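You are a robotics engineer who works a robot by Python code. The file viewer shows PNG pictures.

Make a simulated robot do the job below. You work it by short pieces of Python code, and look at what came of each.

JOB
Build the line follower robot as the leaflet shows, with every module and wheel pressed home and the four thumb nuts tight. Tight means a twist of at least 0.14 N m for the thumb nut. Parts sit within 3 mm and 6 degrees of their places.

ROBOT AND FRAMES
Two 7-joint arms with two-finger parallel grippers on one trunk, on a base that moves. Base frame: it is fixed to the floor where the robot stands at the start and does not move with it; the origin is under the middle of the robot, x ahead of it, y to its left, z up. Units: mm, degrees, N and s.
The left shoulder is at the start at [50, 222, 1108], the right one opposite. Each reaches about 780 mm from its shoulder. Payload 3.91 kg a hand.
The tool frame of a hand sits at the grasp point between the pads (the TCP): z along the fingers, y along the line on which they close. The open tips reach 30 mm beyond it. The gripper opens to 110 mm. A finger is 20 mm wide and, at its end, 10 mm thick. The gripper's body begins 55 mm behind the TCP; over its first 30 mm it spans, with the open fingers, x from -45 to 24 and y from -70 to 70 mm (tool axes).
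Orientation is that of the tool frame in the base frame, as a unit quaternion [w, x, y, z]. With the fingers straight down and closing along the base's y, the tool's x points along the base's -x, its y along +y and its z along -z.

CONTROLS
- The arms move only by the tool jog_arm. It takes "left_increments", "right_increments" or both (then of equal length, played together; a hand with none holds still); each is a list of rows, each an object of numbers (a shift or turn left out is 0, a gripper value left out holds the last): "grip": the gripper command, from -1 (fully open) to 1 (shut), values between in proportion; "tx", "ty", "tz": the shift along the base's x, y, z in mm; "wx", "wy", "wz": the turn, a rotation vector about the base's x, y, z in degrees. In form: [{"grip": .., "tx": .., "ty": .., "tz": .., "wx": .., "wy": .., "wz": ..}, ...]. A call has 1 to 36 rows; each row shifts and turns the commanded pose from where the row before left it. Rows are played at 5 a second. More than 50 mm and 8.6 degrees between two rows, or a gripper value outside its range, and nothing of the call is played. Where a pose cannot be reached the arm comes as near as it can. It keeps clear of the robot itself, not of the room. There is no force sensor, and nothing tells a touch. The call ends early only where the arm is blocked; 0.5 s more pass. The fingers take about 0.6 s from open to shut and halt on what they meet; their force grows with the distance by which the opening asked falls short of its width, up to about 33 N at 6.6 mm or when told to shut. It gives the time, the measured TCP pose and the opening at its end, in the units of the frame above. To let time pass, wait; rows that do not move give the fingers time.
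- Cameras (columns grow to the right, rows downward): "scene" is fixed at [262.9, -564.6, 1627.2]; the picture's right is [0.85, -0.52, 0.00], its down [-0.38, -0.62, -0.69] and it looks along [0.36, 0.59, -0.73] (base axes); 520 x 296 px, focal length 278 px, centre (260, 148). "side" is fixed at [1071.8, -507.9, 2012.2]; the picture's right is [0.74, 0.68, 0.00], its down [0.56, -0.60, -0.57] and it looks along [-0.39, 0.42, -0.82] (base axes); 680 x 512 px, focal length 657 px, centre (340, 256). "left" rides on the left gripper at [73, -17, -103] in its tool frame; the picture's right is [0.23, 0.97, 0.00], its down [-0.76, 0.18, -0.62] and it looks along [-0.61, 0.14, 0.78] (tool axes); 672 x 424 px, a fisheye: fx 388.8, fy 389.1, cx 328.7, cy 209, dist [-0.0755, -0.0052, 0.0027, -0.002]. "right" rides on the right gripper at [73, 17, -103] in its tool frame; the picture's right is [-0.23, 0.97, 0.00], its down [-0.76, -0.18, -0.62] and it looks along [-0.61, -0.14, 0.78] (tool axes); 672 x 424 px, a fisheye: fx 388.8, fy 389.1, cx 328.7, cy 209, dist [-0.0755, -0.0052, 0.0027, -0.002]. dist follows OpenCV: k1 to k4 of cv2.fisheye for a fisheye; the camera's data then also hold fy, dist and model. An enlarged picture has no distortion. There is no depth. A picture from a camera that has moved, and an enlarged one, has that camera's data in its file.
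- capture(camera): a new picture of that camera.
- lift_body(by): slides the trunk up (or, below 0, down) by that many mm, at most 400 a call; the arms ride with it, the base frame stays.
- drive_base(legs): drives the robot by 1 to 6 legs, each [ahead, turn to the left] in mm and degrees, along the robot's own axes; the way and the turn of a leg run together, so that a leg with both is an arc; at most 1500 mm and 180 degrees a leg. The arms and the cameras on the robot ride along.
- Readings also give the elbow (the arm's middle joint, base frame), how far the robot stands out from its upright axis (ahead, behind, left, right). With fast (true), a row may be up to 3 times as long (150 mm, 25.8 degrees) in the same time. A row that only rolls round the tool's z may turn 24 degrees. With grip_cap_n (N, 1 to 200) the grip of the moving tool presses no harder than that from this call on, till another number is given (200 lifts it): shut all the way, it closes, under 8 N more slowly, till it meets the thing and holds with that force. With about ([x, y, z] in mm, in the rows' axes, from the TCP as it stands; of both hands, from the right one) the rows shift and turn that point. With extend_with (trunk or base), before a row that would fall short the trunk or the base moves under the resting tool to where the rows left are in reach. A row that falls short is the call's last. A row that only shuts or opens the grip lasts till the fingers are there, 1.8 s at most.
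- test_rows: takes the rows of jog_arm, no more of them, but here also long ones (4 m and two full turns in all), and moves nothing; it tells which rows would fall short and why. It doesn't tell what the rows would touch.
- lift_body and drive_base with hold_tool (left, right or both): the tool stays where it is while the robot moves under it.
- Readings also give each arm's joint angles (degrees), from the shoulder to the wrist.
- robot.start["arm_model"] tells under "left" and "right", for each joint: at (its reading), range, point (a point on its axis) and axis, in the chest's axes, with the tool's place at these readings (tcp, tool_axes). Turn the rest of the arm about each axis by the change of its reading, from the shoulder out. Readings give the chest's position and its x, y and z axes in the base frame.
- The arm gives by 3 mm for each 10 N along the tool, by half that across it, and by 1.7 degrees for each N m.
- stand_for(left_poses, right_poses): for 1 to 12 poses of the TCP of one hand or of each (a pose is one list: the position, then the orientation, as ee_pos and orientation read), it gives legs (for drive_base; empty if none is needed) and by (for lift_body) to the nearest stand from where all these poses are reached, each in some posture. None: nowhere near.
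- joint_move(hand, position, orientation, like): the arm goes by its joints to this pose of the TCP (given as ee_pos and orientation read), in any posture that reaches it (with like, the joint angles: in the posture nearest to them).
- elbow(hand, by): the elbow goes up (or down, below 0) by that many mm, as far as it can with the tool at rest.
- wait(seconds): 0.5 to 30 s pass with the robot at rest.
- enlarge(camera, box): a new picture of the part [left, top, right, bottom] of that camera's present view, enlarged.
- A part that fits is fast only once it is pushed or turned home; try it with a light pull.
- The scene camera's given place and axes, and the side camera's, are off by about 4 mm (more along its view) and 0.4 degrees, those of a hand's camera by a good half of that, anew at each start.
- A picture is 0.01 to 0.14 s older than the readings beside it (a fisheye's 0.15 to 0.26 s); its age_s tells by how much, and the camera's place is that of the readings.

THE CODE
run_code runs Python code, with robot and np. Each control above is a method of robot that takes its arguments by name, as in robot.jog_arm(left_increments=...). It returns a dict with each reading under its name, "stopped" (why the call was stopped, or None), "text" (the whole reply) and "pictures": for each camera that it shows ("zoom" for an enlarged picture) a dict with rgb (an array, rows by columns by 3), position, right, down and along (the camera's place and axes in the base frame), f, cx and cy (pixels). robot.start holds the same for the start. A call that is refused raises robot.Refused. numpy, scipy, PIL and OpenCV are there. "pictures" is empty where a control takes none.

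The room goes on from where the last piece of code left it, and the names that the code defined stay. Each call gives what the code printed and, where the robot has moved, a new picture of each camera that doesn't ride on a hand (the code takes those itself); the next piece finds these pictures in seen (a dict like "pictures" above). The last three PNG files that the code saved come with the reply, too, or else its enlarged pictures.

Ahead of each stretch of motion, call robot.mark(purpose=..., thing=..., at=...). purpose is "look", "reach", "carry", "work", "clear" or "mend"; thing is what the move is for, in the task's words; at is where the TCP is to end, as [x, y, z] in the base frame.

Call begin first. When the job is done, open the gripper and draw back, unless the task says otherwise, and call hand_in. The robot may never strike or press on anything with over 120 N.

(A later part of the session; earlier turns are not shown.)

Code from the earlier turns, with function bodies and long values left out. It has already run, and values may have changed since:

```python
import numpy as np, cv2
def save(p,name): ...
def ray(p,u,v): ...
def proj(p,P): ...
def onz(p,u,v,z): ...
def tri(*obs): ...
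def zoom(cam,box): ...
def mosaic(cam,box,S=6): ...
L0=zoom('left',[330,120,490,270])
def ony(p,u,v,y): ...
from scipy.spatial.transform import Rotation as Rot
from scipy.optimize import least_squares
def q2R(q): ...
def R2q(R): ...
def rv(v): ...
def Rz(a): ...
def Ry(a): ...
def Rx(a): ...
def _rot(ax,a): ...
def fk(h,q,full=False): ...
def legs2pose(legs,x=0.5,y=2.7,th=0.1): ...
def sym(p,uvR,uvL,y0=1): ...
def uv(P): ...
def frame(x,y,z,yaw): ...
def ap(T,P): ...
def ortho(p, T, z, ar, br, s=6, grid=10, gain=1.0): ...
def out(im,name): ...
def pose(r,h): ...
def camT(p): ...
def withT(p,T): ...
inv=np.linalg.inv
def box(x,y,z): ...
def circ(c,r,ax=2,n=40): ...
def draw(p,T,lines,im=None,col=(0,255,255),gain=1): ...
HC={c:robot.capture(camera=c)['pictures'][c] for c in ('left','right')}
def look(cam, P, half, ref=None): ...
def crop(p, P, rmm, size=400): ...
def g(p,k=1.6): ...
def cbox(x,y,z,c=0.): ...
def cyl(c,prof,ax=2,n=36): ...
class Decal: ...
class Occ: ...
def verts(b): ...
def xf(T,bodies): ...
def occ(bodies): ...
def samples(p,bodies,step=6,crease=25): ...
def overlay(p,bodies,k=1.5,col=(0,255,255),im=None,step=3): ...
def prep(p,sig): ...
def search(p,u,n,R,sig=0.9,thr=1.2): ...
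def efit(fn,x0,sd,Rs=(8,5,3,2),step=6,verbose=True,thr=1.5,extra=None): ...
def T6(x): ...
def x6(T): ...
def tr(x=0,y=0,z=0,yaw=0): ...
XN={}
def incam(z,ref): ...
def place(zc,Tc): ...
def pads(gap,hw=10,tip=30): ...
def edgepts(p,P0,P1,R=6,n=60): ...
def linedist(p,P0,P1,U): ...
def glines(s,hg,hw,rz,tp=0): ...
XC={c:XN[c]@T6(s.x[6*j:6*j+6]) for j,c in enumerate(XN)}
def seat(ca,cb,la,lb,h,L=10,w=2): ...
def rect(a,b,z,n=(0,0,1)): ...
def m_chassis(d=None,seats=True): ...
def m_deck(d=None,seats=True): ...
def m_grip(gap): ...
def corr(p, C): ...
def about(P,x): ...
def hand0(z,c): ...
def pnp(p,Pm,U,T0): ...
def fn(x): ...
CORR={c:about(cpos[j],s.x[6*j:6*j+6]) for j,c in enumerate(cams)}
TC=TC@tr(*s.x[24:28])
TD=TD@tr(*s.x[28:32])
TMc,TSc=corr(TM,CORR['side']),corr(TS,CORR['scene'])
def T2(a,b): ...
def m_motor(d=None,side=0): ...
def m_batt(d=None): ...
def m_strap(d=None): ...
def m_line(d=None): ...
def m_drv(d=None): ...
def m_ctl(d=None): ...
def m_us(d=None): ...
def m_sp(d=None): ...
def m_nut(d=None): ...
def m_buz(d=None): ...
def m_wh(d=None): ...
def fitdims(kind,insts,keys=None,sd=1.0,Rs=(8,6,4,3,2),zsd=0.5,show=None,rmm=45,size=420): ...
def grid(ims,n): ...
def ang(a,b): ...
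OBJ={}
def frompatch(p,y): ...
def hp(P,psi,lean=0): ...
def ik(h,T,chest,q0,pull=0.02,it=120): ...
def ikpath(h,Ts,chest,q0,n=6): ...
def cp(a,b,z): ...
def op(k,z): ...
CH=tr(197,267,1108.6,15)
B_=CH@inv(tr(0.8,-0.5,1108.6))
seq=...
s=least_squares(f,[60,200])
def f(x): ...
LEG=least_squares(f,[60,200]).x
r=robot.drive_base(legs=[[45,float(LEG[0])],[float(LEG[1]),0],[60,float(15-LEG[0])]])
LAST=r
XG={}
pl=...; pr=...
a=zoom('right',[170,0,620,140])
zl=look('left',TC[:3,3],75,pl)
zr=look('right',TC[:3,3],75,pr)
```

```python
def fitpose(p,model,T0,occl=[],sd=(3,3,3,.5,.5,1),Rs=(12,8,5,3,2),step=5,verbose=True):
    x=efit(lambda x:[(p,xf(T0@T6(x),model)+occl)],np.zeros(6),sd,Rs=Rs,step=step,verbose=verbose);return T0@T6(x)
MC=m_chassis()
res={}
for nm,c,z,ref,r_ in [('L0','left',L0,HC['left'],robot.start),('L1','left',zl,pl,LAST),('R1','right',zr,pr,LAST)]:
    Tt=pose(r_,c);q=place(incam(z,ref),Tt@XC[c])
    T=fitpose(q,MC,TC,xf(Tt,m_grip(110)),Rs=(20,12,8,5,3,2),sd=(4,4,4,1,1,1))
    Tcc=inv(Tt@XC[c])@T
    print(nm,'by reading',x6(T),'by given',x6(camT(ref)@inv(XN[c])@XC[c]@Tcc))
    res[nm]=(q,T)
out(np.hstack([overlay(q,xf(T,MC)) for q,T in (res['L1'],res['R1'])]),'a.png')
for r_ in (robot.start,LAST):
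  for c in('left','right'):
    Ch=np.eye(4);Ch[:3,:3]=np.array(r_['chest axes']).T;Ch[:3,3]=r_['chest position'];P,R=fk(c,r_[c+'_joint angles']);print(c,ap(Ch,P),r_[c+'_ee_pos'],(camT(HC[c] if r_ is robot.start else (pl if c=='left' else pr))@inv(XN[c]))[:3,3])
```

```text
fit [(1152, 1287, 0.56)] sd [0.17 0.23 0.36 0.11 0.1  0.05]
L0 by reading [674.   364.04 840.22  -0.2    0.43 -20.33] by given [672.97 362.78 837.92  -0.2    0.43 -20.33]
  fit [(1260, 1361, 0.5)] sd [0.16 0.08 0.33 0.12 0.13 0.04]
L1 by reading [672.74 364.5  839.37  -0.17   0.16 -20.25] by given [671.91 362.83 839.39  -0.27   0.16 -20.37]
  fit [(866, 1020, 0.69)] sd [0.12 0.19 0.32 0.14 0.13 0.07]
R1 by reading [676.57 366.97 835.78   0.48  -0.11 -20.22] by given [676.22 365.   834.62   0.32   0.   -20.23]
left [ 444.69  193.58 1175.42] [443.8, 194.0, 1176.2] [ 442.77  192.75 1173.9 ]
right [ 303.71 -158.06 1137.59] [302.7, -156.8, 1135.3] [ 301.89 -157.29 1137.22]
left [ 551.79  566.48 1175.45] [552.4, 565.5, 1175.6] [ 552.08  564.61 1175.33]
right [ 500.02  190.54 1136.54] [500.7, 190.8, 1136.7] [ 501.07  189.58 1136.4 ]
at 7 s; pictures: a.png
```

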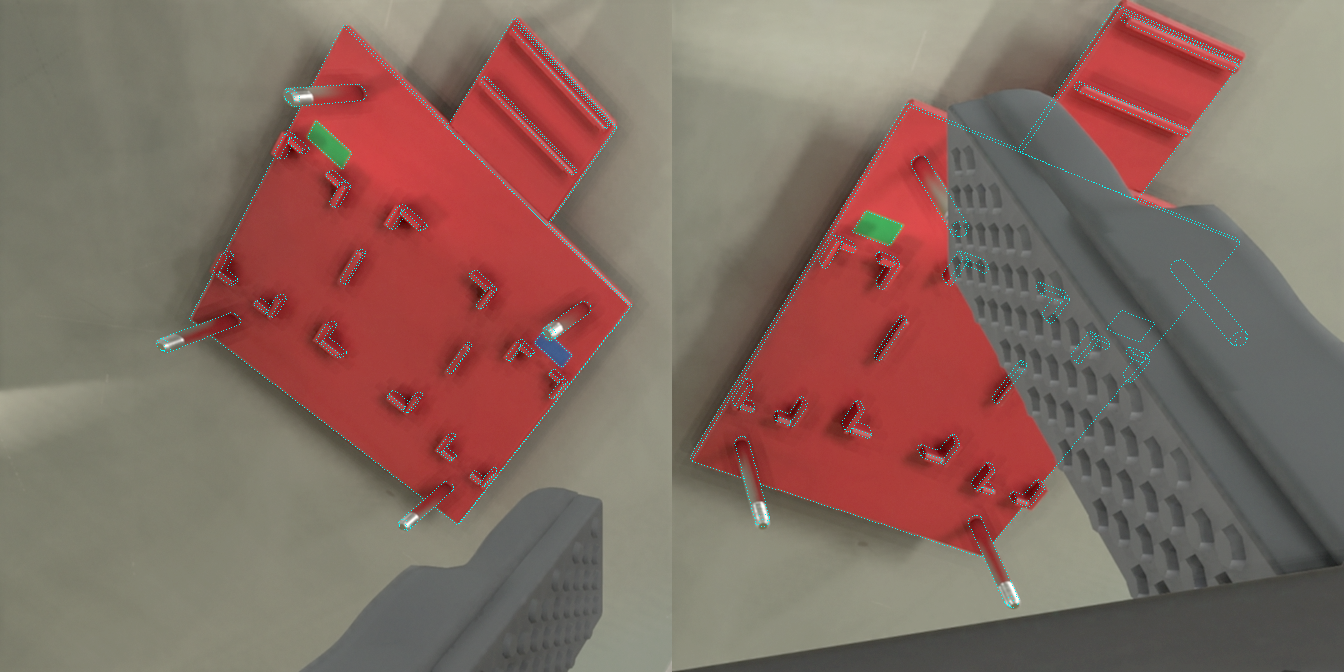

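```python
lib5=r'''
from scipy.interpolate import PchipInterpolator
def g2c(gap): return float(np.clip(1-gap/55.,-1,1))
def rvec(R): return np.degrees(Rot.from_matrix(R).as_rotvec())
def avgT(Ts):
    T=np.eye(4);T[:3,3]=np.mean([t[:3,3] for t in Ts],0);T[:3,:3]=Rot.from_matrix([t[:3,:3] for t in Ts]).mean().as_matrix();return T
def psi_of(T): return float(np.degrees(np.arctan2(-T[0,1],T[1,1])))
def mkpath(T0,way,v=42,w=8,n=None,ease=True):
    """smooth path through the poses in way (each under 180 deg from the last); gives the poses row by row"""
    Ts=[T0]+list(way);P=np.array([T[:3,3] for T in Ts]);W=[rvec(B[:3,:3]@A[:3,:3].T) for A,B in zip(Ts[:-1],Ts[1:])]
    v=np.ones(len(way))*v
    d=np.array([max(np.linalg.norm(P[i+1]-P[i])/v[i],np.linalg.norm(W[i])/w,0.05) for i in range(len(way))]);s=np.r_[0,np.cumsum(d)]
    sp=PchipInterpolator(s,P) if len(way)>1 else (lambda t:P[0]+(P[1]-P[0])*t/s[-1])
    N=n or max(1,int(np.ceil(s[-1]+(1.5 if ease and s[-1]>1.2 else 0))))
    while True:
        wt=np.ones(N)
        if ease and N>=3: wt[0]=0.55;wt[-1]=0.45
        if ease and N>=8: wt[0]=0.4;wt[1]=0.8;wt[-2]=0.75;wt[-1]=0.35
        ts=np.cumsum(wt)/wt.sum()*s[-1];o=[]
        for t in ts:
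            i=min(np.searchsorted(s,t-1e-9)-1,len(way)-1);i=max(i,0);T=np.eye(4);T[:3,3]=sp(min(t,s[-1]));T[:3,:3]=rv(W[i]*(t-s[i])/d[i])@Ts[i][:3,:3];o.append(T)
        A=[T0]+o
        if max(np.linalg.norm(b[:3,3]-a[:3,3]) for a,b in zip(A[:-1],A[1:]))<49.5 and max(np.linalg.norm(rvec(b[:3,:3]@a[:3,:3].T)) for a,b in zip(A[:-1],A[1:]))<8.5: return o
        N+=1
def torows(T0,Ts,grips=None):
    rows=[]
    for i,T in enumerate(Ts):
        d=T[:3,3]-T0[:3,3];w=rvec(T[:3,:3]@T0[:3,:3].T);r=dict(zip(('tx','ty','tz','wx','wy','wz'),[round(float(x),4) for x in np.r_[d,w]]));T0=T
        if grips is not None and grips.get(i) is not None: r['grip']=g2c(grips[i])
        rows.append(r)
    return rows
def play(plan,test=False,**kw):
    """plan: hand -> (poses, {row: gap})"""
    global LAST
    N=max(len(p[0]) for p in plan.values());R={}
    for h,(Ts,gr_) in plan.items():
        Ts=list(Ts)+[Ts[-1]]*(N-len(Ts));R[h]=torows(CMD[h],Ts,gr_);plan[h]=(Ts,gr_)
    if test:
        r=robot.test_rows(**{h+'_increments':R[h][:36] for h in R});print(N,'rows:',r['text']);return r
    for k in range(0,N,36):
        r=robot.jog_arm(**{h+'_increments':R[h][k:k+36] for h in R},**kw);LAST=r;SNAP.clear()
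        for h in R: CMD[h]=plan[h][0][min(k+36,N)-1].copy()
        for h in R: print(' t=%.1f'%r['time_s'],h,'cmd',CMD[h][:3,3],'psi %.1f'%psi_of(CMD[h]),'off',np.round(pose(r,h)[:3,3]-CMD[h][:3,3],1),np.round(rvec(pose(r,h)[:3,:3]@CMD[h][:3,:3].T),1),'gap',r[h+'_finger_gap'],'J',np.round(r[h+'_joint angles']).astype(int))
        LOG.append((dict((h,CMD[h].copy()) for h in CMD),{k_:v for k_,v in r.items() if k_!='pictures'}))
        if r['stopped']: print('STOPPED',r['stopped'],r['text']);raise RuntimeError('stopped')
    return r
def go(h,way,gap=None,at=0,test=False,v=42,n=None,**kw):
    Ts=mkpath(CMD[h],way,v=v,n=n);return play({h:(Ts,None if gap is None else {min(at,len(Ts)-1) if at>=0 else len(Ts)+at:gap})},test=test,**kw)
def grip(h,gap,**kw): return play({h:([CMD[h]],{0:gap})},**kw)
def up(T,dz,dx=0,dy=0): return tr(dx,dy,dz)@T
def mark(p,thing,T): robot.mark(purpose=p,thing=thing,at=[round(float(v),1) for v in (T[:3,3] if np.ndim(T)==2 else T)])
def ref(h):
    if h not in SNAP: SNAP[h]=robot.capture(camera=h)['pictures'][h]
    return SNAP[h]
def tool(h): return avgT([pose(LAST,h),camT(ref(h))@inv(XN[h])])
def snap(h,P,rmm,Tt=None):
    """enlarged hand picture round the world point P, placed by my own calibration"""
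    Tt=tool(h) if Tt is None else Tt;b=withT(ref(h),Tt@XC[h]);d=np.linalg.norm(np.asarray(P)-b['position'])
    z=look(h,P,max(20,min(205,389*np.arctan(rmm/d))),b);q=place(incam(z,ref(h)),Tt@XC[h]);q['Tt']=Tt;q['h']=h;return q
def fixed(cam,P,rmm):
    b=corr(robot.start['pictures'][cam],CORR[cam]);d=(np.asarray(P)-b['position'])@b['along'];hh=rmm*b['f']/d
    return corr(look(cam,P,hh,b),CORR[cam])
'''
open('lib5.py','w').write(lib5); exec(lib5)
SNAP={};LOG=[]
r=robot.drive_base(legs=[[27,0]]);LAST=r;print(r['text'])
CMD={}
for h in('left','right'):
    T=tool(h);CMD[h]=hp(T[:3,3],psi_of(T));print(h,T[:3,3],psi_of(T))
```

```text
time_s: 9.6
left_ee_pos: [569.7, 571.7, 1173.7]
left_orientation: [0.0, -0.123, 0.992, 0.0]
left_finger_gap: 110.0
left_joint angles: [121.2, 36.3, -86.9, 81.1, -66.9, 114.3, -129.4]
left_elbow: [348.5, 707.9, 1240.9]
right_ee_pos: [517.9, 195.1, 1135.7]
right_orientation: [-0.001, -0.121, 0.993, 0.001]
right_finger_gap: 110.3
right_joint angles: [109.7, 42.8, -65.1, 117.0, -56.8, 115.2, -94.9]
right_elbow: [542.6, -59.7, 1193.2]
trunk travel left (down, up): [-350.0, 132.0]
robot x, y, heading: [187.1, 276.4, 14.2]
stands out: [492.0, 293.0, 447.0, 480.0]
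chest position: [184.6, 275.3, 1108.2]
chest axes: [[0.9705, 0.2413, 0.0], [-0.2413, 0.9705, 0.0], [0.0, 0.0, 1.0]]
stopped in leg 1: the robot was blocked (the scanner: something stands in the base's way); the commanded pose is now the measured one
left [ 569.26  570.31 1174.9 ] 14.087859314458184
right [ 517.82  194.93 1135.64] 13.93686743641593
at 10 s; pictures: scene, side
```

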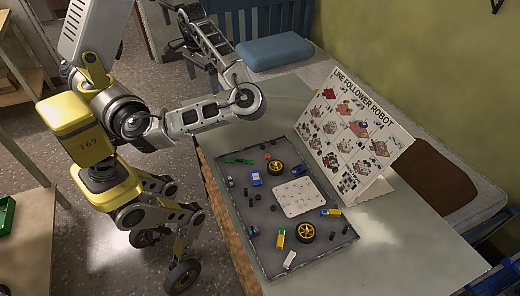

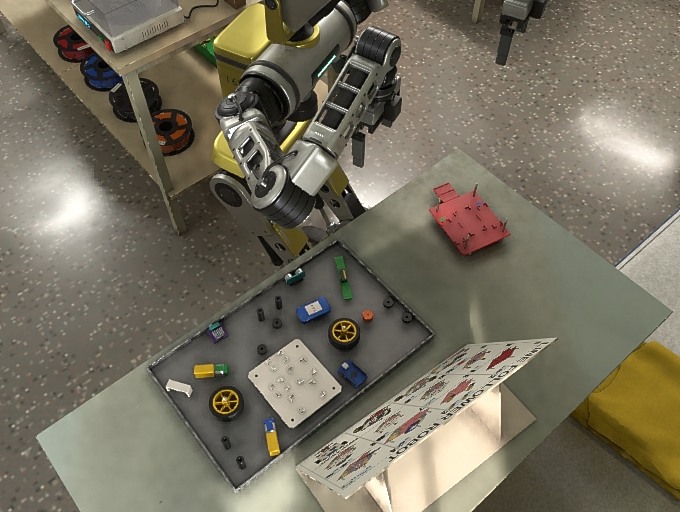

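```python
def grasp_pose(name,dx=0,dy=0,tip=7,dpsi=0,lean=0):
    T=OBJ[name]@tr(dx,dy,tip);psi=x6(OBJ[name])[5]+dpsi
    H=hp(T[:3,3],psi,lean);H[:3,3]-=30*H[:3,2];return H
G=grasp_pose('gm',dx=6)
PR=mkpath(CMD['right'],[hp([555,-60,1030],-60),up(G,45)])
PL=mkpath(CMD['left'],[hp([495,615,1100],5)],n=12)
play({'right':(PR,{8:38}),'left':(PL,None)},test=True)
def longtest(h,Ts):
    r=robot.test_rows(**{h+'_increments':torows(CMD[h],Ts)});print(r['text'])
longtest('right',[hp([555,-60,1030],-60),up(G,45),G,up(G,60),hp(cp(14,-50,100),-20),hp(cp(14,-50,37),-20),hp(cp(14,50,90),-20),hp(cp(14,50,37),-20),hp(cp(58,50,110),-20),hp(cp(58,50,60),-20)])
```

```text
20 rows: every row is in reach
every row is in reach
at 10 s; pictures: scene, side
```

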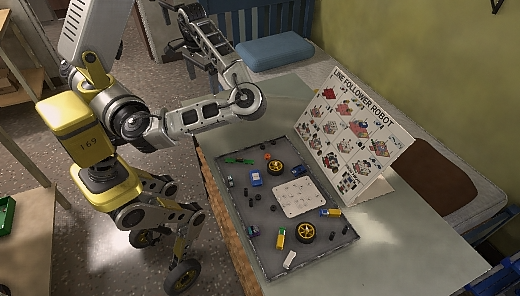

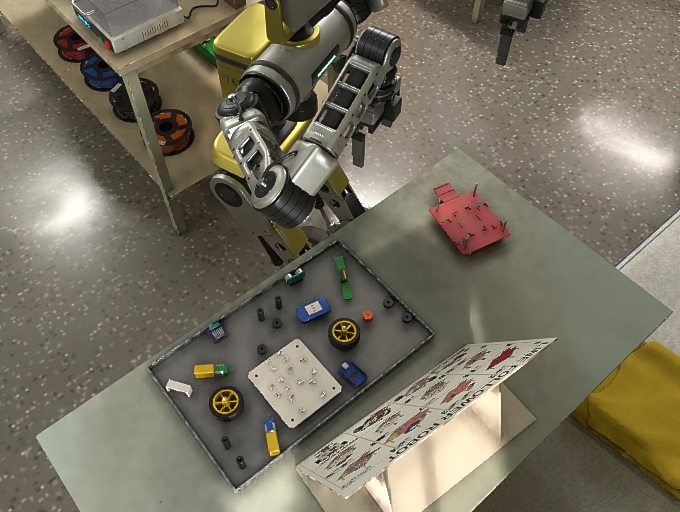

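```python
mark('reach','green motor',G)
play({'right':(PR,{8:38}),'left':(PL,None)})
q=snap('right',op('gm',10),50)
MG=m_motor(None,-1)
T=fitpose(q,MG,OBJ['gm'],xf(q['Tt'],m_grip(38)),Rs=(30,20,12,8,5,3),sd=(3,3,3,.2,.2,1.5))
print(x6(T),x6(OBJ['gm']),x6(q['Tt'])[:3])
out(overlay(q,xf(T,MG)+xf(q['Tt'],m_grip(38)+pads(LAST['right_finger_gap']+0.8,9.7))),'a.png')
CAL=[('right',CMD['right'].copy(),q['Tt'],'gm',q,T)]
```

```text
t=14.1 right cmd [ 515.43 -275.79  905.27] psi -133.2 off [-0.7  0.6  0.6] [ 0.2 -0.1  0.1] gap 38.0 J [ 98 119 -96  98 -94  91 -54]
 t=14.1 left cmd [ 495.  615. 1100.] psi 5.0 off [1.5 0.6 0. ] [-0.1 -0.   0.3] gap 110.0 J [ 126   57  -99  107  -65  104 -137]
  fit [(640, 723, 1.31)] sd [0.14 0.07 0.3  0.18 0.18 0.09]
[ 518.85 -271.41  826.52   -0.24    0.08 -133.61] [ 519.53 -271.42  823.27   -0.     -0.   -133.18] [ 515.19 -275.84  905.55]
at 14 s; pictures: scene, side, a.png
```

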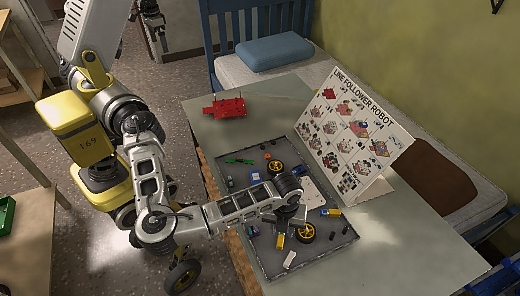

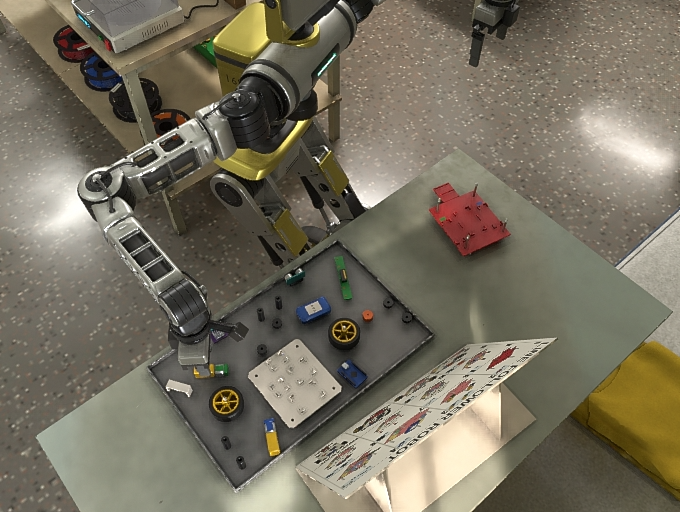

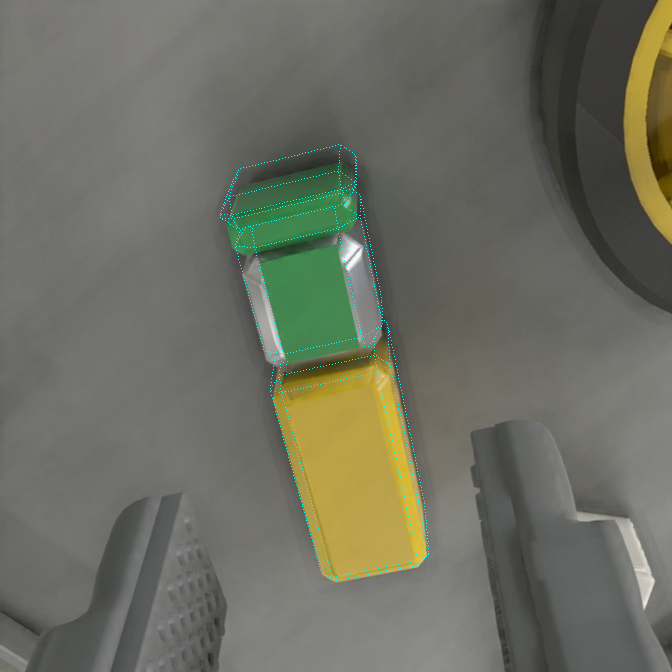

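```python
lib6=r'''
def coarse(p,model,T0,occl=[],rng=4,zr=(0,),yaws=(0,),sig=1.2,st=0.4):
    B=xf(T0,model);I,J,t,A=samples(p,B+occl,5);P=A[I]*(1-t[:,None])+A[J]*t[:,None];e=A[J]-A[I];e/=np.linalg.norm(e,axis=1)[:,None]
    if len(P)>500: k=np.linspace(0,len(P)-1,500).astype(int);P=P[k];e=e[k]
    d=proj(p,P+e*0.1)-proj(p,P);d/=np.linalg.norm(d,axis=1)[:,None]+1e-12;n=np.stack([-d[:,1],d[:,0]],1)
    im=prep(p,sig);gx=cv2.Sobel(im,cv2.CV_32F,1,0)/8;gy=cv2.Sobel(im,cv2.CV_32F,0,1)/8;H,W=im.shape[:2]
    rx,ry=(rng,rng) if np.isscalar(rng) else rng
    D=np.array([[a,b,z] for a in np.arange(-rx,rx+.01,st) for b in np.arange(-ry,ry+.01,st) for z in zr]);best=(-1,)
    for yw in yaws:
        Pl=ap(T0@tr(yaw=yw)@inv(T0),P);U=np.round(proj(p,Pl[None]+(D@T0[:3,:3].T)[:,None])).astype(int);U[...,0]=U[...,0].clip(0,W-1);U[...,1]=U[...,1].clip(0,H-1)
        Gm=np.linalg.norm(gx[U[...,1],U[...,0]]*n[None,:,0,None]+gy[U[...,1],U[...,0]]*n[None,:,1,None],axis=2);S=np.sqrt(np.minimum(Gm,10)).mean(1);i=S.argmax()
        if S[i]>best[0]: best=(S[i],D[i],yw)
    return T0@tr(*best[1],best[2])
def locate(p,model,T0,occl=[],rng=4,zr=(-2,-1,0,1,2),yaws=(0,),sd=(2,2,1.5,.15,.15,1),Rs=(5,4,3,2,2)):
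    return fitpose(p,model,coarse(p,model,T0,occl,rng,zr,yaws),occl,sd=sd,Rs=Rs)
'''
open('lib6.py','w').write(lib6); exec(lib6)
T=locate(q,MG,OBJ['gm'],xf(q['Tt'],m_grip(38)))
print(x6(T),x6(OBJ['gm']))
q2=snap('right',ap(q['Tt'],[0,0,12]),40)
out(np.hstack([overlay(q,xf(T,MG)+xf(q['Tt'],m_grip(38))),overlay(q2,xf(q['Tt'],pads(38.8,9.7)),k=2)]),'a.png')
```

```text
fit [(608, 701, 0.42)] sd [0.09 0.04 0.22 0.12 0.12 0.07]
[ 516.03 -273.29  821.83   -0.07   -0.02 -133.56] [ 519.53 -271.42  823.27   -0.     -0.   -133.18]
at 14 s; pictures: a.png
```

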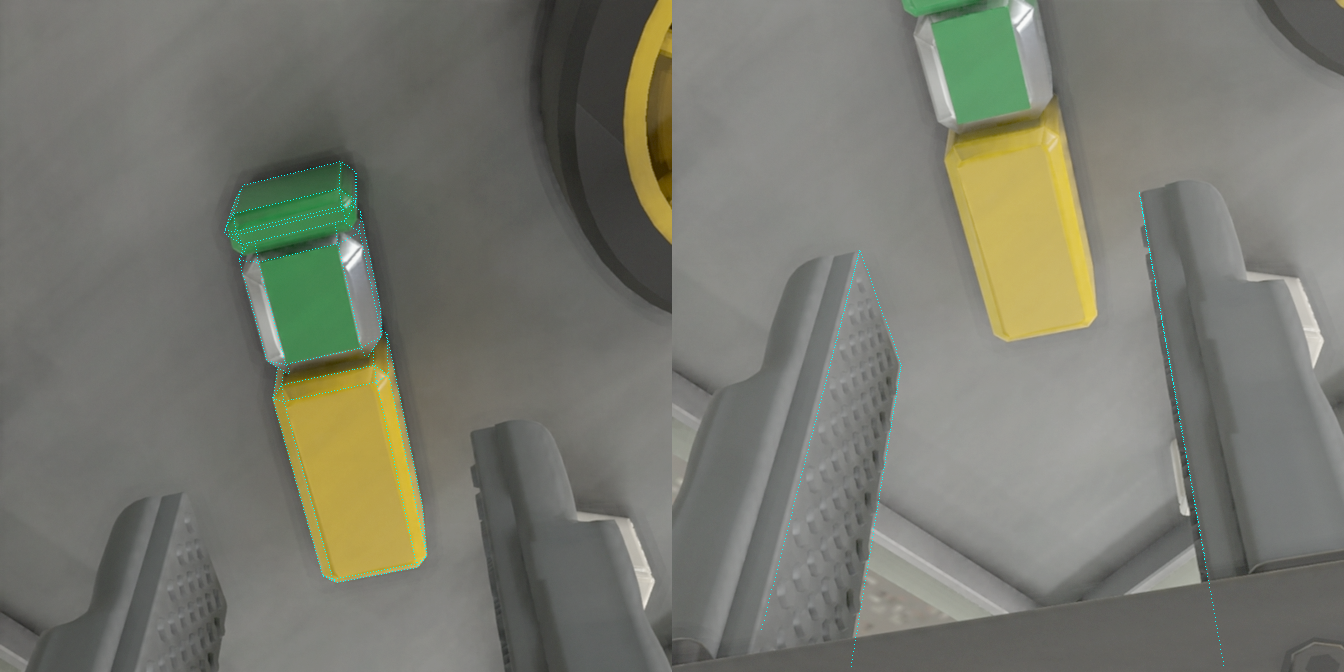

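```python
lib7=r'''
def flat(T): return tr(*T[:3,3],x6(T)[5] if abs(x6(T)[5])<170 else np.degrees(np.arctan2(T[1,0],T[0,0])))
def yaw_of(T): return float(np.degrees(np.arctan2(T[1,0],T[0,0])))
def rel(h,Tt,Twant):
    """command that shifts the tool from its believed pose Tt to Twant; only the yaw of the turn is used"""
    dy=rvec(Twant[:3,:3]@Tt[:3,:3].T)[2];T=CMD[h].copy();T[:3,:3]=Rz(dy)@T[:3,:3];T[:3,3]+=Twant[:3,3]-Tt[:3,3];return T
def grasp_on(T,dx=0,dy=0,tip=7,dpsi=0,lean=0,psi=None):
    H=hp(ap(T,[dx,dy,tip]),yaw_of(T)+dpsi if psi is None else psi,lean);H[:3,3]-=30*H[:3,2];return H
def gapof(h): return LAST[h+'_finger_gap']
def gocc(q,gap=None): return xf(q['Tt'],m_grip(gapof(q['h']) if gap is None else gap))
'''
open('lib7.py','w').write(lib7); exec(lib7)
OBJ['gm']=T
Gc=rel('right',q['Tt'],grasp_on(T,dx=6,tip=7.5))
Ts=mkpath(CMD['right'],[up(Gc,14),Gc],v=20)
play({'right':(Ts,None)})
q=snap('right',op('gm',10),45,Tt=q['Tt']@inv(CAL[-1][1])@CMD['right'])
T=locate(q,MG,OBJ['gm'],gocc(q),rng=3)
print(x6(T),x6(tool('right'))[:3],x6(q['Tt'])[:3]); print('in tool',x6(inv(q['Tt'])@T@np.diag([-1,1,-1,1.])))
out(overlay(q,xf(T,MG)+gocc(q)),'a.png')
```

```text
t=15.3 right cmd [ 512.14 -277.59  859.06] psi -133.6 off [-1.   0.3  1.1] [0.  0.  0.1] gap 38.0 J [  99  119 -105   97  -95   83  -54]
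  fit [(680, 809, 0.42)] sd [0.07 0.04 0.13 0.11 0.11 0.06]
[ 518.34 -271.88  819.62   -0.1    -0.01 -133.35] [ 512.13 -277.91  859.92] [ 511.98 -277.44  859.33]
in tool [ 8.24  0.83 39.74 -0.06 -0.32 -0.21]
at 15 s; pictures: scene, side, a.png
```

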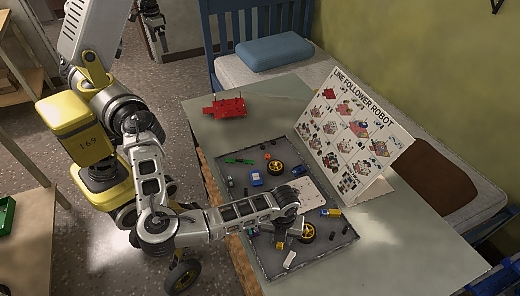

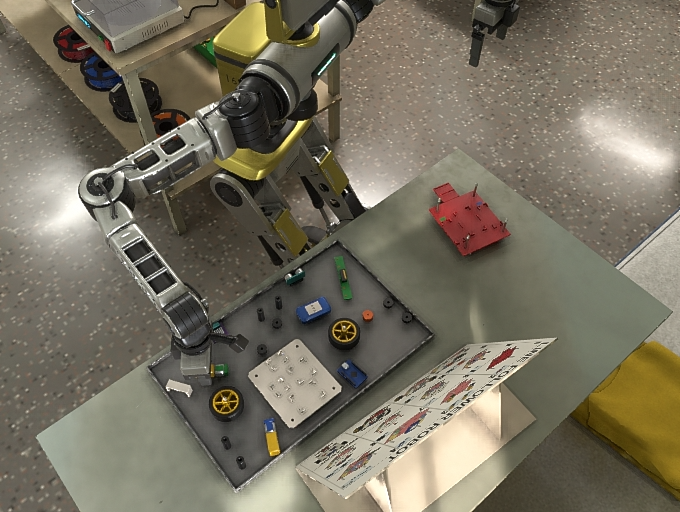

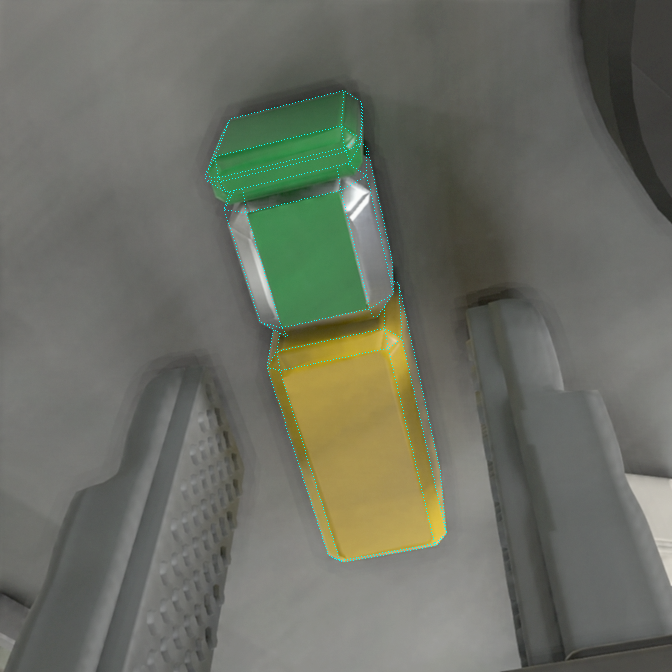

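```python
Tt_=q['Tt'];qo=q
SNAP.clear()
q=snap('right',op('gm',10),45,Tt=Tt_)
T=locate(q,MG,OBJ['gm'],gocc(q),rng=4)
print(x6(T),x6(tool('right'))[:3]);print(x6(inv(XC['right'])@inv(Tt_)@camT(q)),q['f'],q['cx'],q['cy'],qo['f'],qo['cx'],qo['cy'])
def m_fing(gap):
    h=gap/2;return [cbox((-9.7,9.7),sorted((s*(h+.4),s*(h+10))),(-5,30)) for s in (1,-1)]
s1=fixed('side',op('gm',20),70);s2=fixed('scene',op('gm',20),70)
B=xf(Tt_,m_fing(38))+xf(tr(519.53,-271.42,823.27,-133.18),MG)
out(np.hstack([overlay(crop(p,op('gm',20),50,600),B) for p in (s1,s2)]),'a.png')
```

```text
fit [(681, 806, 0.44)] sd [0.07 0.04 0.13 0.11 0.11 0.06]
[ 518.34 -271.88  819.62   -0.11   -0.01 -133.35] [ 512.13 -277.91  859.92]
[ 0.  0.  0.  0. -0.  0.] 997.4 362.2 552.0 997.4 362.2 552.0
at 15 s; pictures: a.png
```

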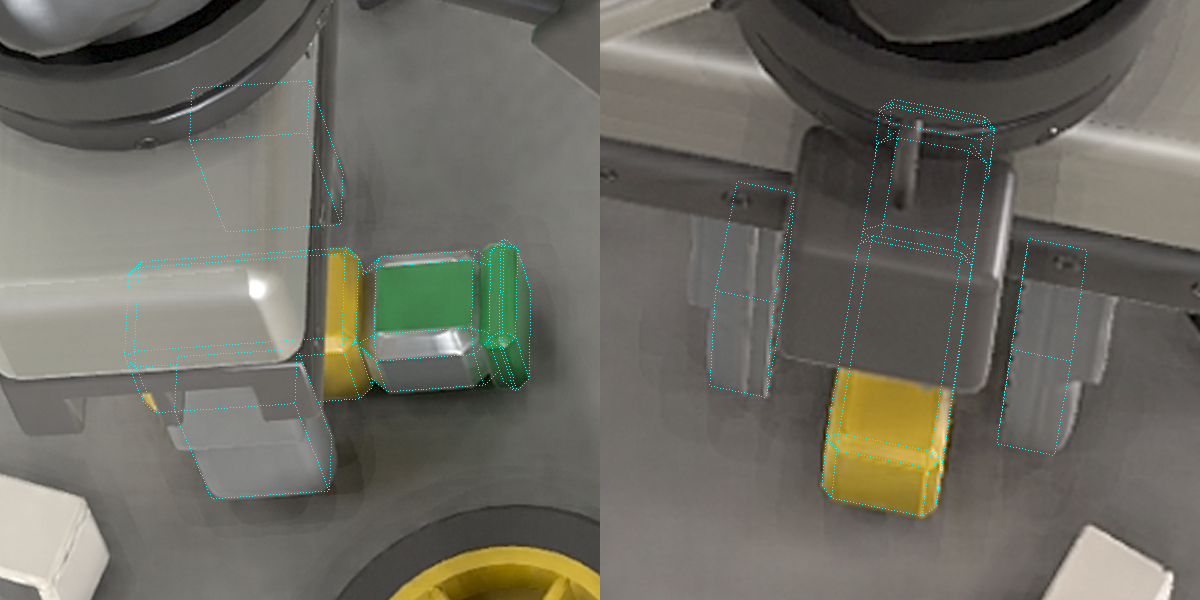

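```python
q1=CAL[0][4];Ta=tr(516.03,-273.29,821.83,-133.56)
print(x6(locate(q2,MG,Ta,gocc(q2),rng=2)))
print(x6(q1['Tt']@np.diag([-1,1,-1,1.])),x6(Tt_@np.diag([-1,1,-1,1.])))
for nm,p in (('side',s1),('scene',s2)):
    print(nm,p['f'],p['cx'],p['cy'],p['rgb'].shape)
# compare the old mosaic with the new zoom on still things
for old,new,P in ((TMc,s1,op('w2',23)),(TSc,s2,op('strap',20))):
    A=crop(old,P,14,200)['rgb'].astype(np.float32).mean(2);Bq=crop(new,P,14,200)['rgb'].astype(np.float32).mean(2)
    print(cv2.phaseCorrelate(A,Bq,cv2.createHanningWindow((200,200),cv2.CV_32F)))
qw=snap('right',ap(Tt_,[40,0,60]),140,Tt=Tt_)
allB=xf(OBJ['w2'],m_wh())+xf(OBJ['strap'],m_strap())+xf(TD,m_deck())+xf(OBJ['n4'],m_nut())+xf(OBJ['drv'],m_drv())+xf(tr(519.53,-271.42,823.27,-133.18),MG)+xf(OBJ['n3'],m_nut())
out(np.hstack([overlay(qw,allB+gocc(qw)),overlay(q1,allB+gocc(q1))]),'a.png')
```

```text
fit [(462, 494, 0.36)] sd [0.15 0.05 0.3  0.12 0.14 0.09]
[ 516.08 -273.28  821.94   -0.04    0.01 -133.57]
[ 515.19 -275.84  905.55    0.24    0.22 -133.17] [ 511.98 -277.44  859.33    0.24    0.23 -133.56]
side 4672.8 1271.6 -540.4 (512, 680, 3)
scene 1752.1 130.9 -415.7 (296, 520, 3)
((-0.3752483382851324, -0.3668162466516236), 0.7677747615814209)
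((-1.2718625448895011, 6.403234844596653), 0.24629973630905153)
at 15 s; pictures: a.png
```

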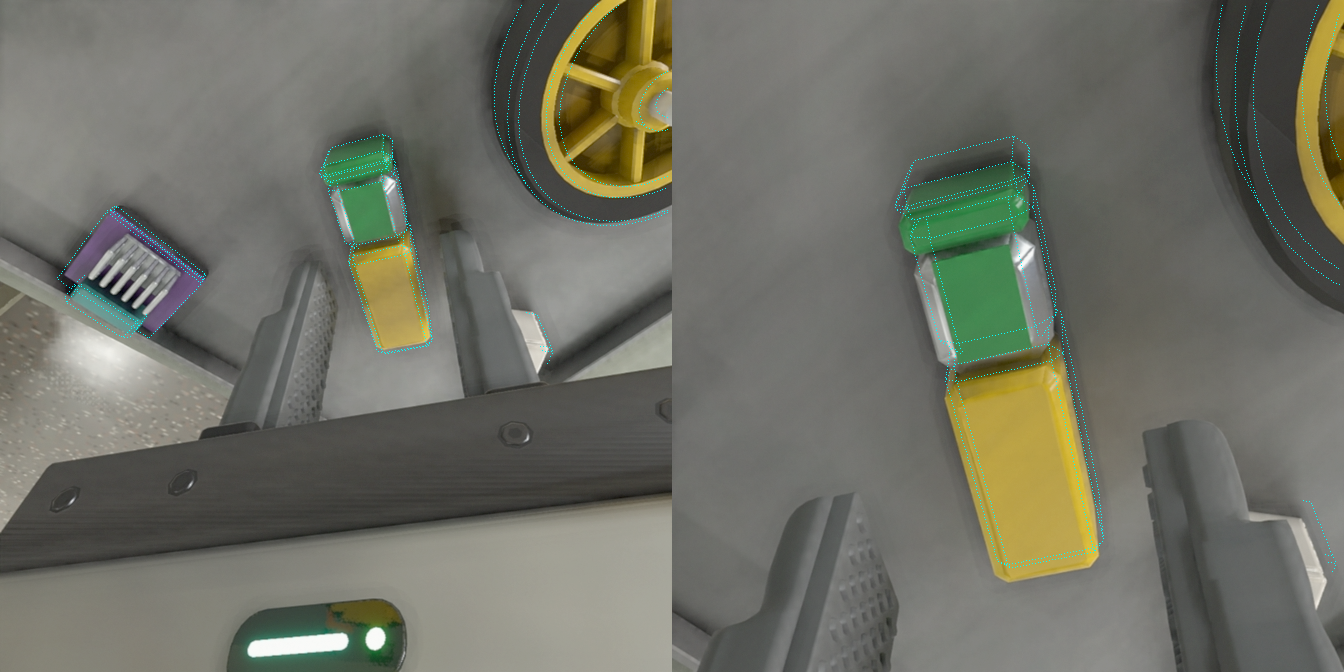

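```python
OBJ['gm']=tr(519.53,-271.42,823.27,-133.18)
sceneB=xf(OBJ['w2'],m_wh())+xf(OBJ['strap'],m_strap())+xf(OBJ['drv'],m_drv({'L':18}))+xf(OBJ['gm'],MG)
def camfit(ps,B,x0,sd=(4,4,4,1.5,1.5,1.5),Rs=(8,5,4,3,2,2)):
    Tt=ps[0]['Tt']
    def fn(x):
        Cc=about(Tt[:3,3],x);return [(corr(p,Cc),B+xf(Cc,gocc(p))) for p in ps]
    return efit(fn,x0,sd,Rs=Rs,step=5)
xa=camfit([q1,q2],sceneB,[3.5,1.9,1.4,0,0,0.4]);print(xa)
xb=camfit([q,qw],sceneB,[1.2,0.5,3.6,0,0,0.2]);print(xb)
out(np.hstack([overlay(corr(p,about(p['Tt'][:3,3],x_)),sceneB) for p,x_ in ((qw,xb),(q1,xa))]),'a.png')
```

```text
fit [(873, 974, 0.47), (538, 575, 0.41)] sd [0.14 0.13 0.1  0.12 0.12 0.03]
[ 3.2   1.8   1.18  0.   -0.16  0.42]
  fit [(805, 941, 0.53), (838, 935, 0.43)] sd [0.04 0.04 0.07 0.09 0.1  0.04]
[ 1.    0.4   3.38 -0.07 -0.13  0.15]
at 15 s; pictures: a.png
```

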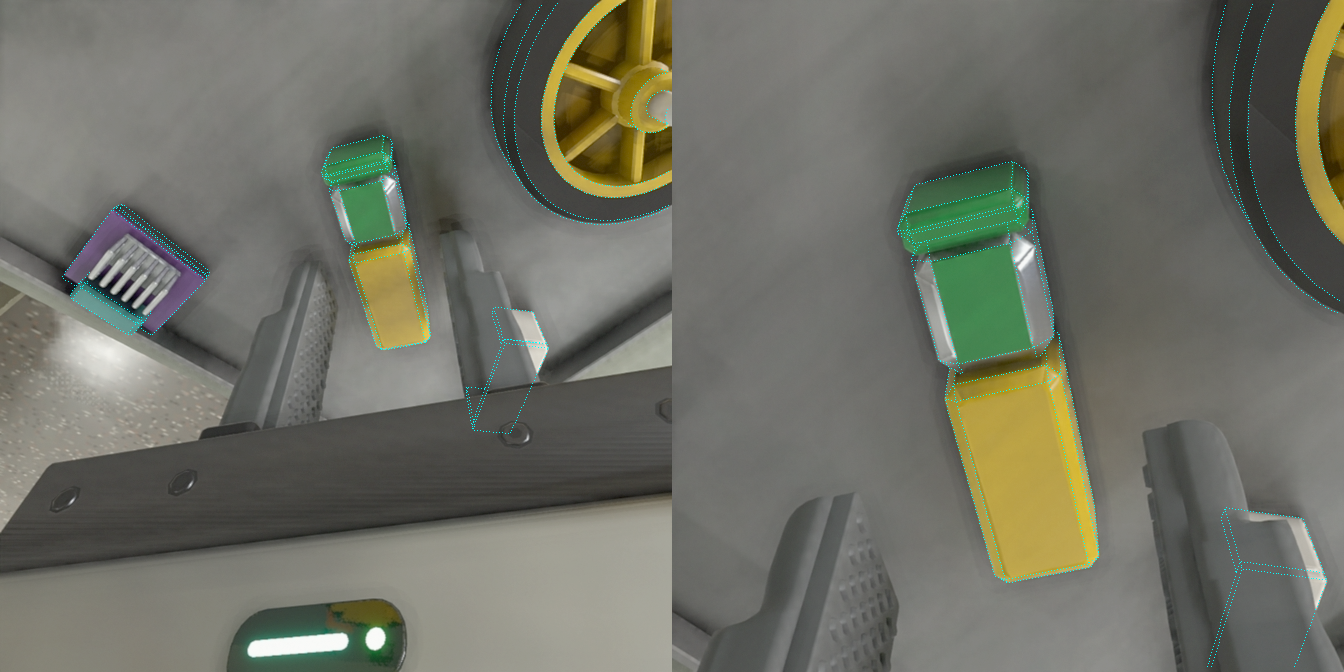

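```python
print(ref('right')['age_s'])
def settle(s=0.5):
    global LAST
    LAST=robot.wait(seconds=s);SNAP.clear();return LAST
r=settle();print(r['time_s'],r['right_ee_pos'],r['right_orientation'],r['right_joint angles'],r['chest position'],x6(tool('right'))[:3])
q3=snap('right',op('gm',10),45,Tt=Tt_);qw3=snap('right',ap(Tt_,[40,0,60]),140,Tt=Tt_)
print(camfit([q3,qw3],sceneB,xb))
for c_,r_ in LOG: print(r_['right_ee_pos'],r_['right_joint angles'],r_['chest position'])
```

```text
0.215
15.8 [511.2, -277.2, 860.5] [0.0, 0.919, 0.395, 0.0] [98.8, 119.1, -105.1, 96.7, -95.0, 83.2, -54.2] [184.8, 275.3, 1111.2] [ 512.2  -277.81  860.21]
  fit [(820, 952, 0.51), (850, 937, 0.42)] sd [0.04 0.04 0.08 0.09 0.09 0.03]
[ 1.42  0.34  1.68 -0.06 -0.18  0.15]
[514.7, -275.2, 905.9] [98.4, 118.8, -96.5, 97.6, -93.7, 91.3, -54.0] [184.8, 275.3, 1110.8]
[511.1, -277.3, 860.2] [98.8, 119.1, -105.1, 96.6, -95.0, 83.2, -54.2] [184.8, 275.3, 1111.3]
at 16 s; pictures: scene, side, 135_zoom.png, 136_zoom.png
```

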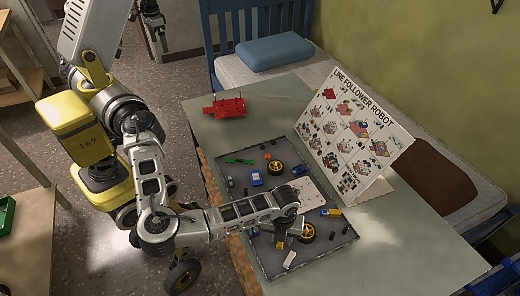

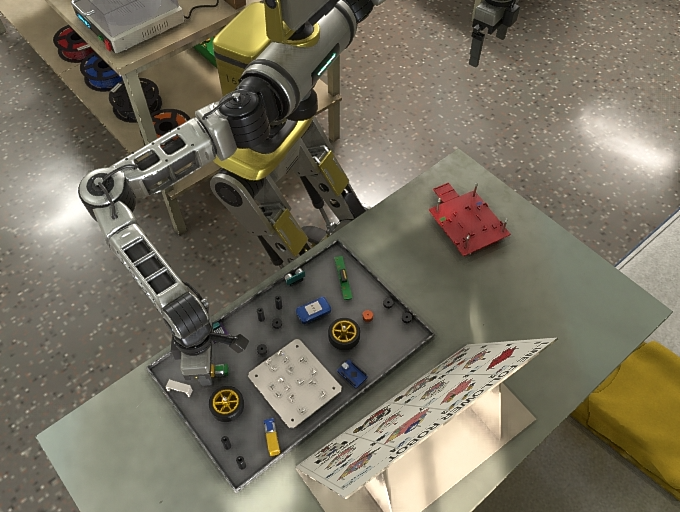

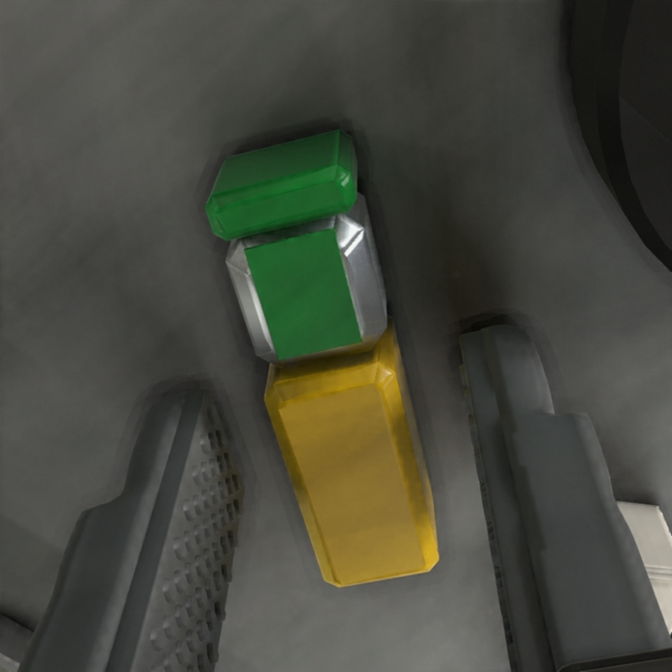

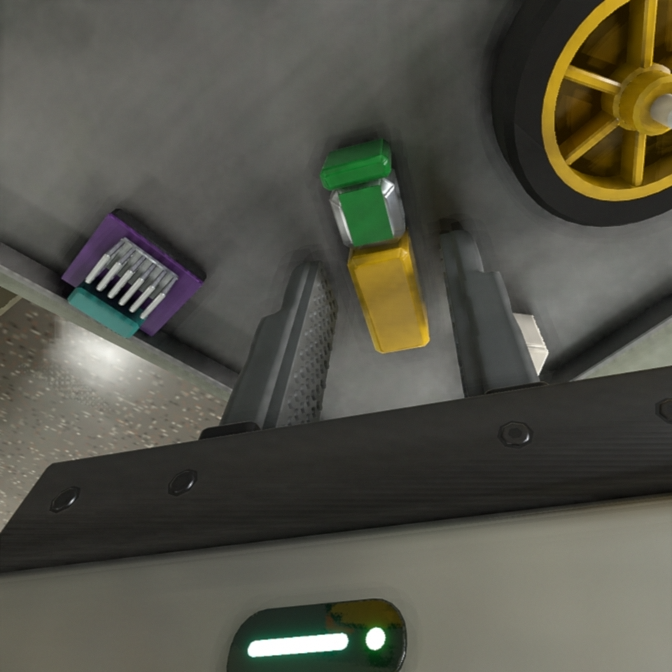

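```python
grip('right',0)
HELD=inv(hp([0,0,0],0))@tr(-6,0,-37.7)   # part in the tool frame, first guess
def seatT(a,b,z=0,yaw=0): return TC@tr(a,b,z,yaw)
SEAT=tr(8,-50,0)
W=TC@SEAT@inv(HELD)
mark('carry','green motor',W)
A=up(CMD['right'],45);Mid=hp([590,20,960],-76);Bv=up(W,68,-8,-25);Bv[:3,:3]=Rz(-3)@Bv[:3,:3]
go('right',[A,Mid,Bv,up(W,20)],v=[35,45,45,28])
settle()
q=snap('right',ap(tool('right'),[0,0,38]),50);qw=snap('right',ap(tool('right'),[0,20,55]),125)
out(np.hstack([overlay(p,xf(p['Tt']@HELD,MG)+xf(TC,MC)+gocc(p)) for p in (q,qw)]),'a.png')
```

```text
t=16.4 right cmd [ 512.14 -277.59  859.06] psi -133.6 off [-0.9  0.4  1.3] [0.  0.  0.1] gap 18.3 J [  99  119 -105   97  -95   83  -54]
 t=21.3 right cmd [671.4  313.14 897.63] psi -20.2 off [-0.8  1.   1.1] [-0.1  0.2  0.2] gap 18.3 J [ 89  24 -92  86 -90  87 -84]
at 22 s; pictures: scene, side, a.png
```

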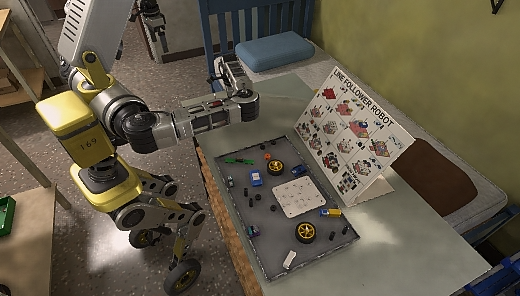

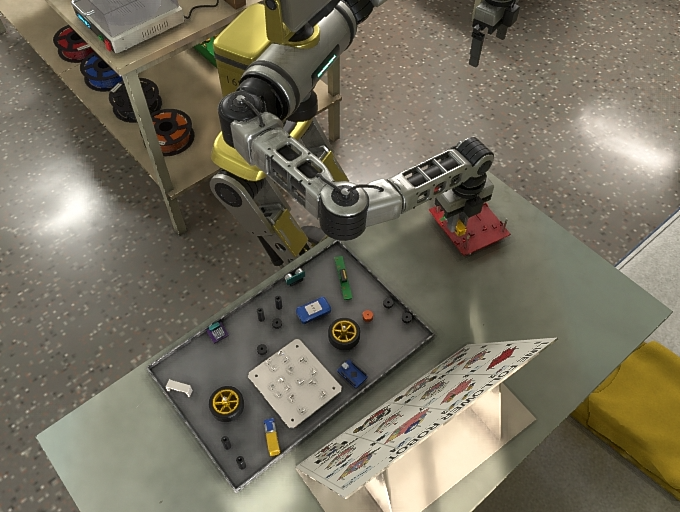

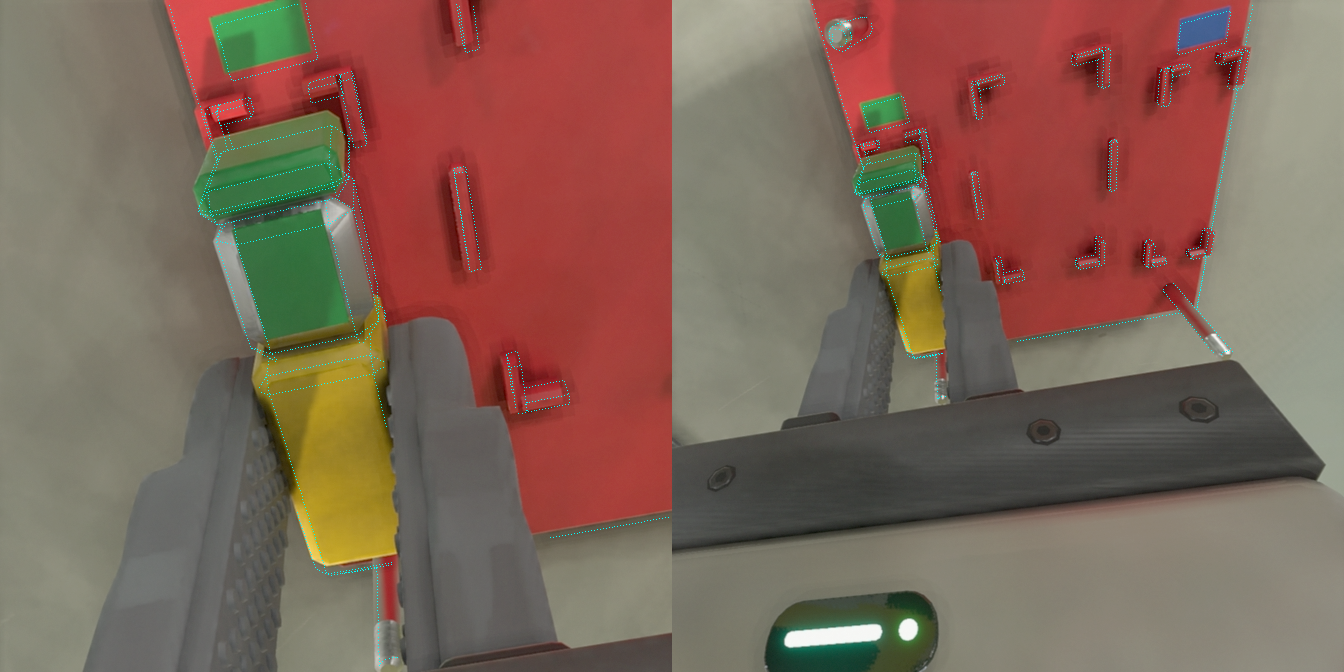

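```python
Tt=q['Tt']
zs=[snap('right',cp(a_,b_,0),r_,Tt) for a_,b_,r_ in ((-35,-40,36),(-30,38,42),(35,38,48),(-95,-10,60))]
zside=fixed('side',cp(0,0,10),110);zleft=snap('left',cp(-15,0,10),115)
out(grid([g(z,1.2) for z in zs],2),'a.png');out(np.hstack([cv2.resize(g(zside),(892,672)),g(zleft)]),'b.png')
```

```text
at 22 s; pictures: a.png, b.png
```

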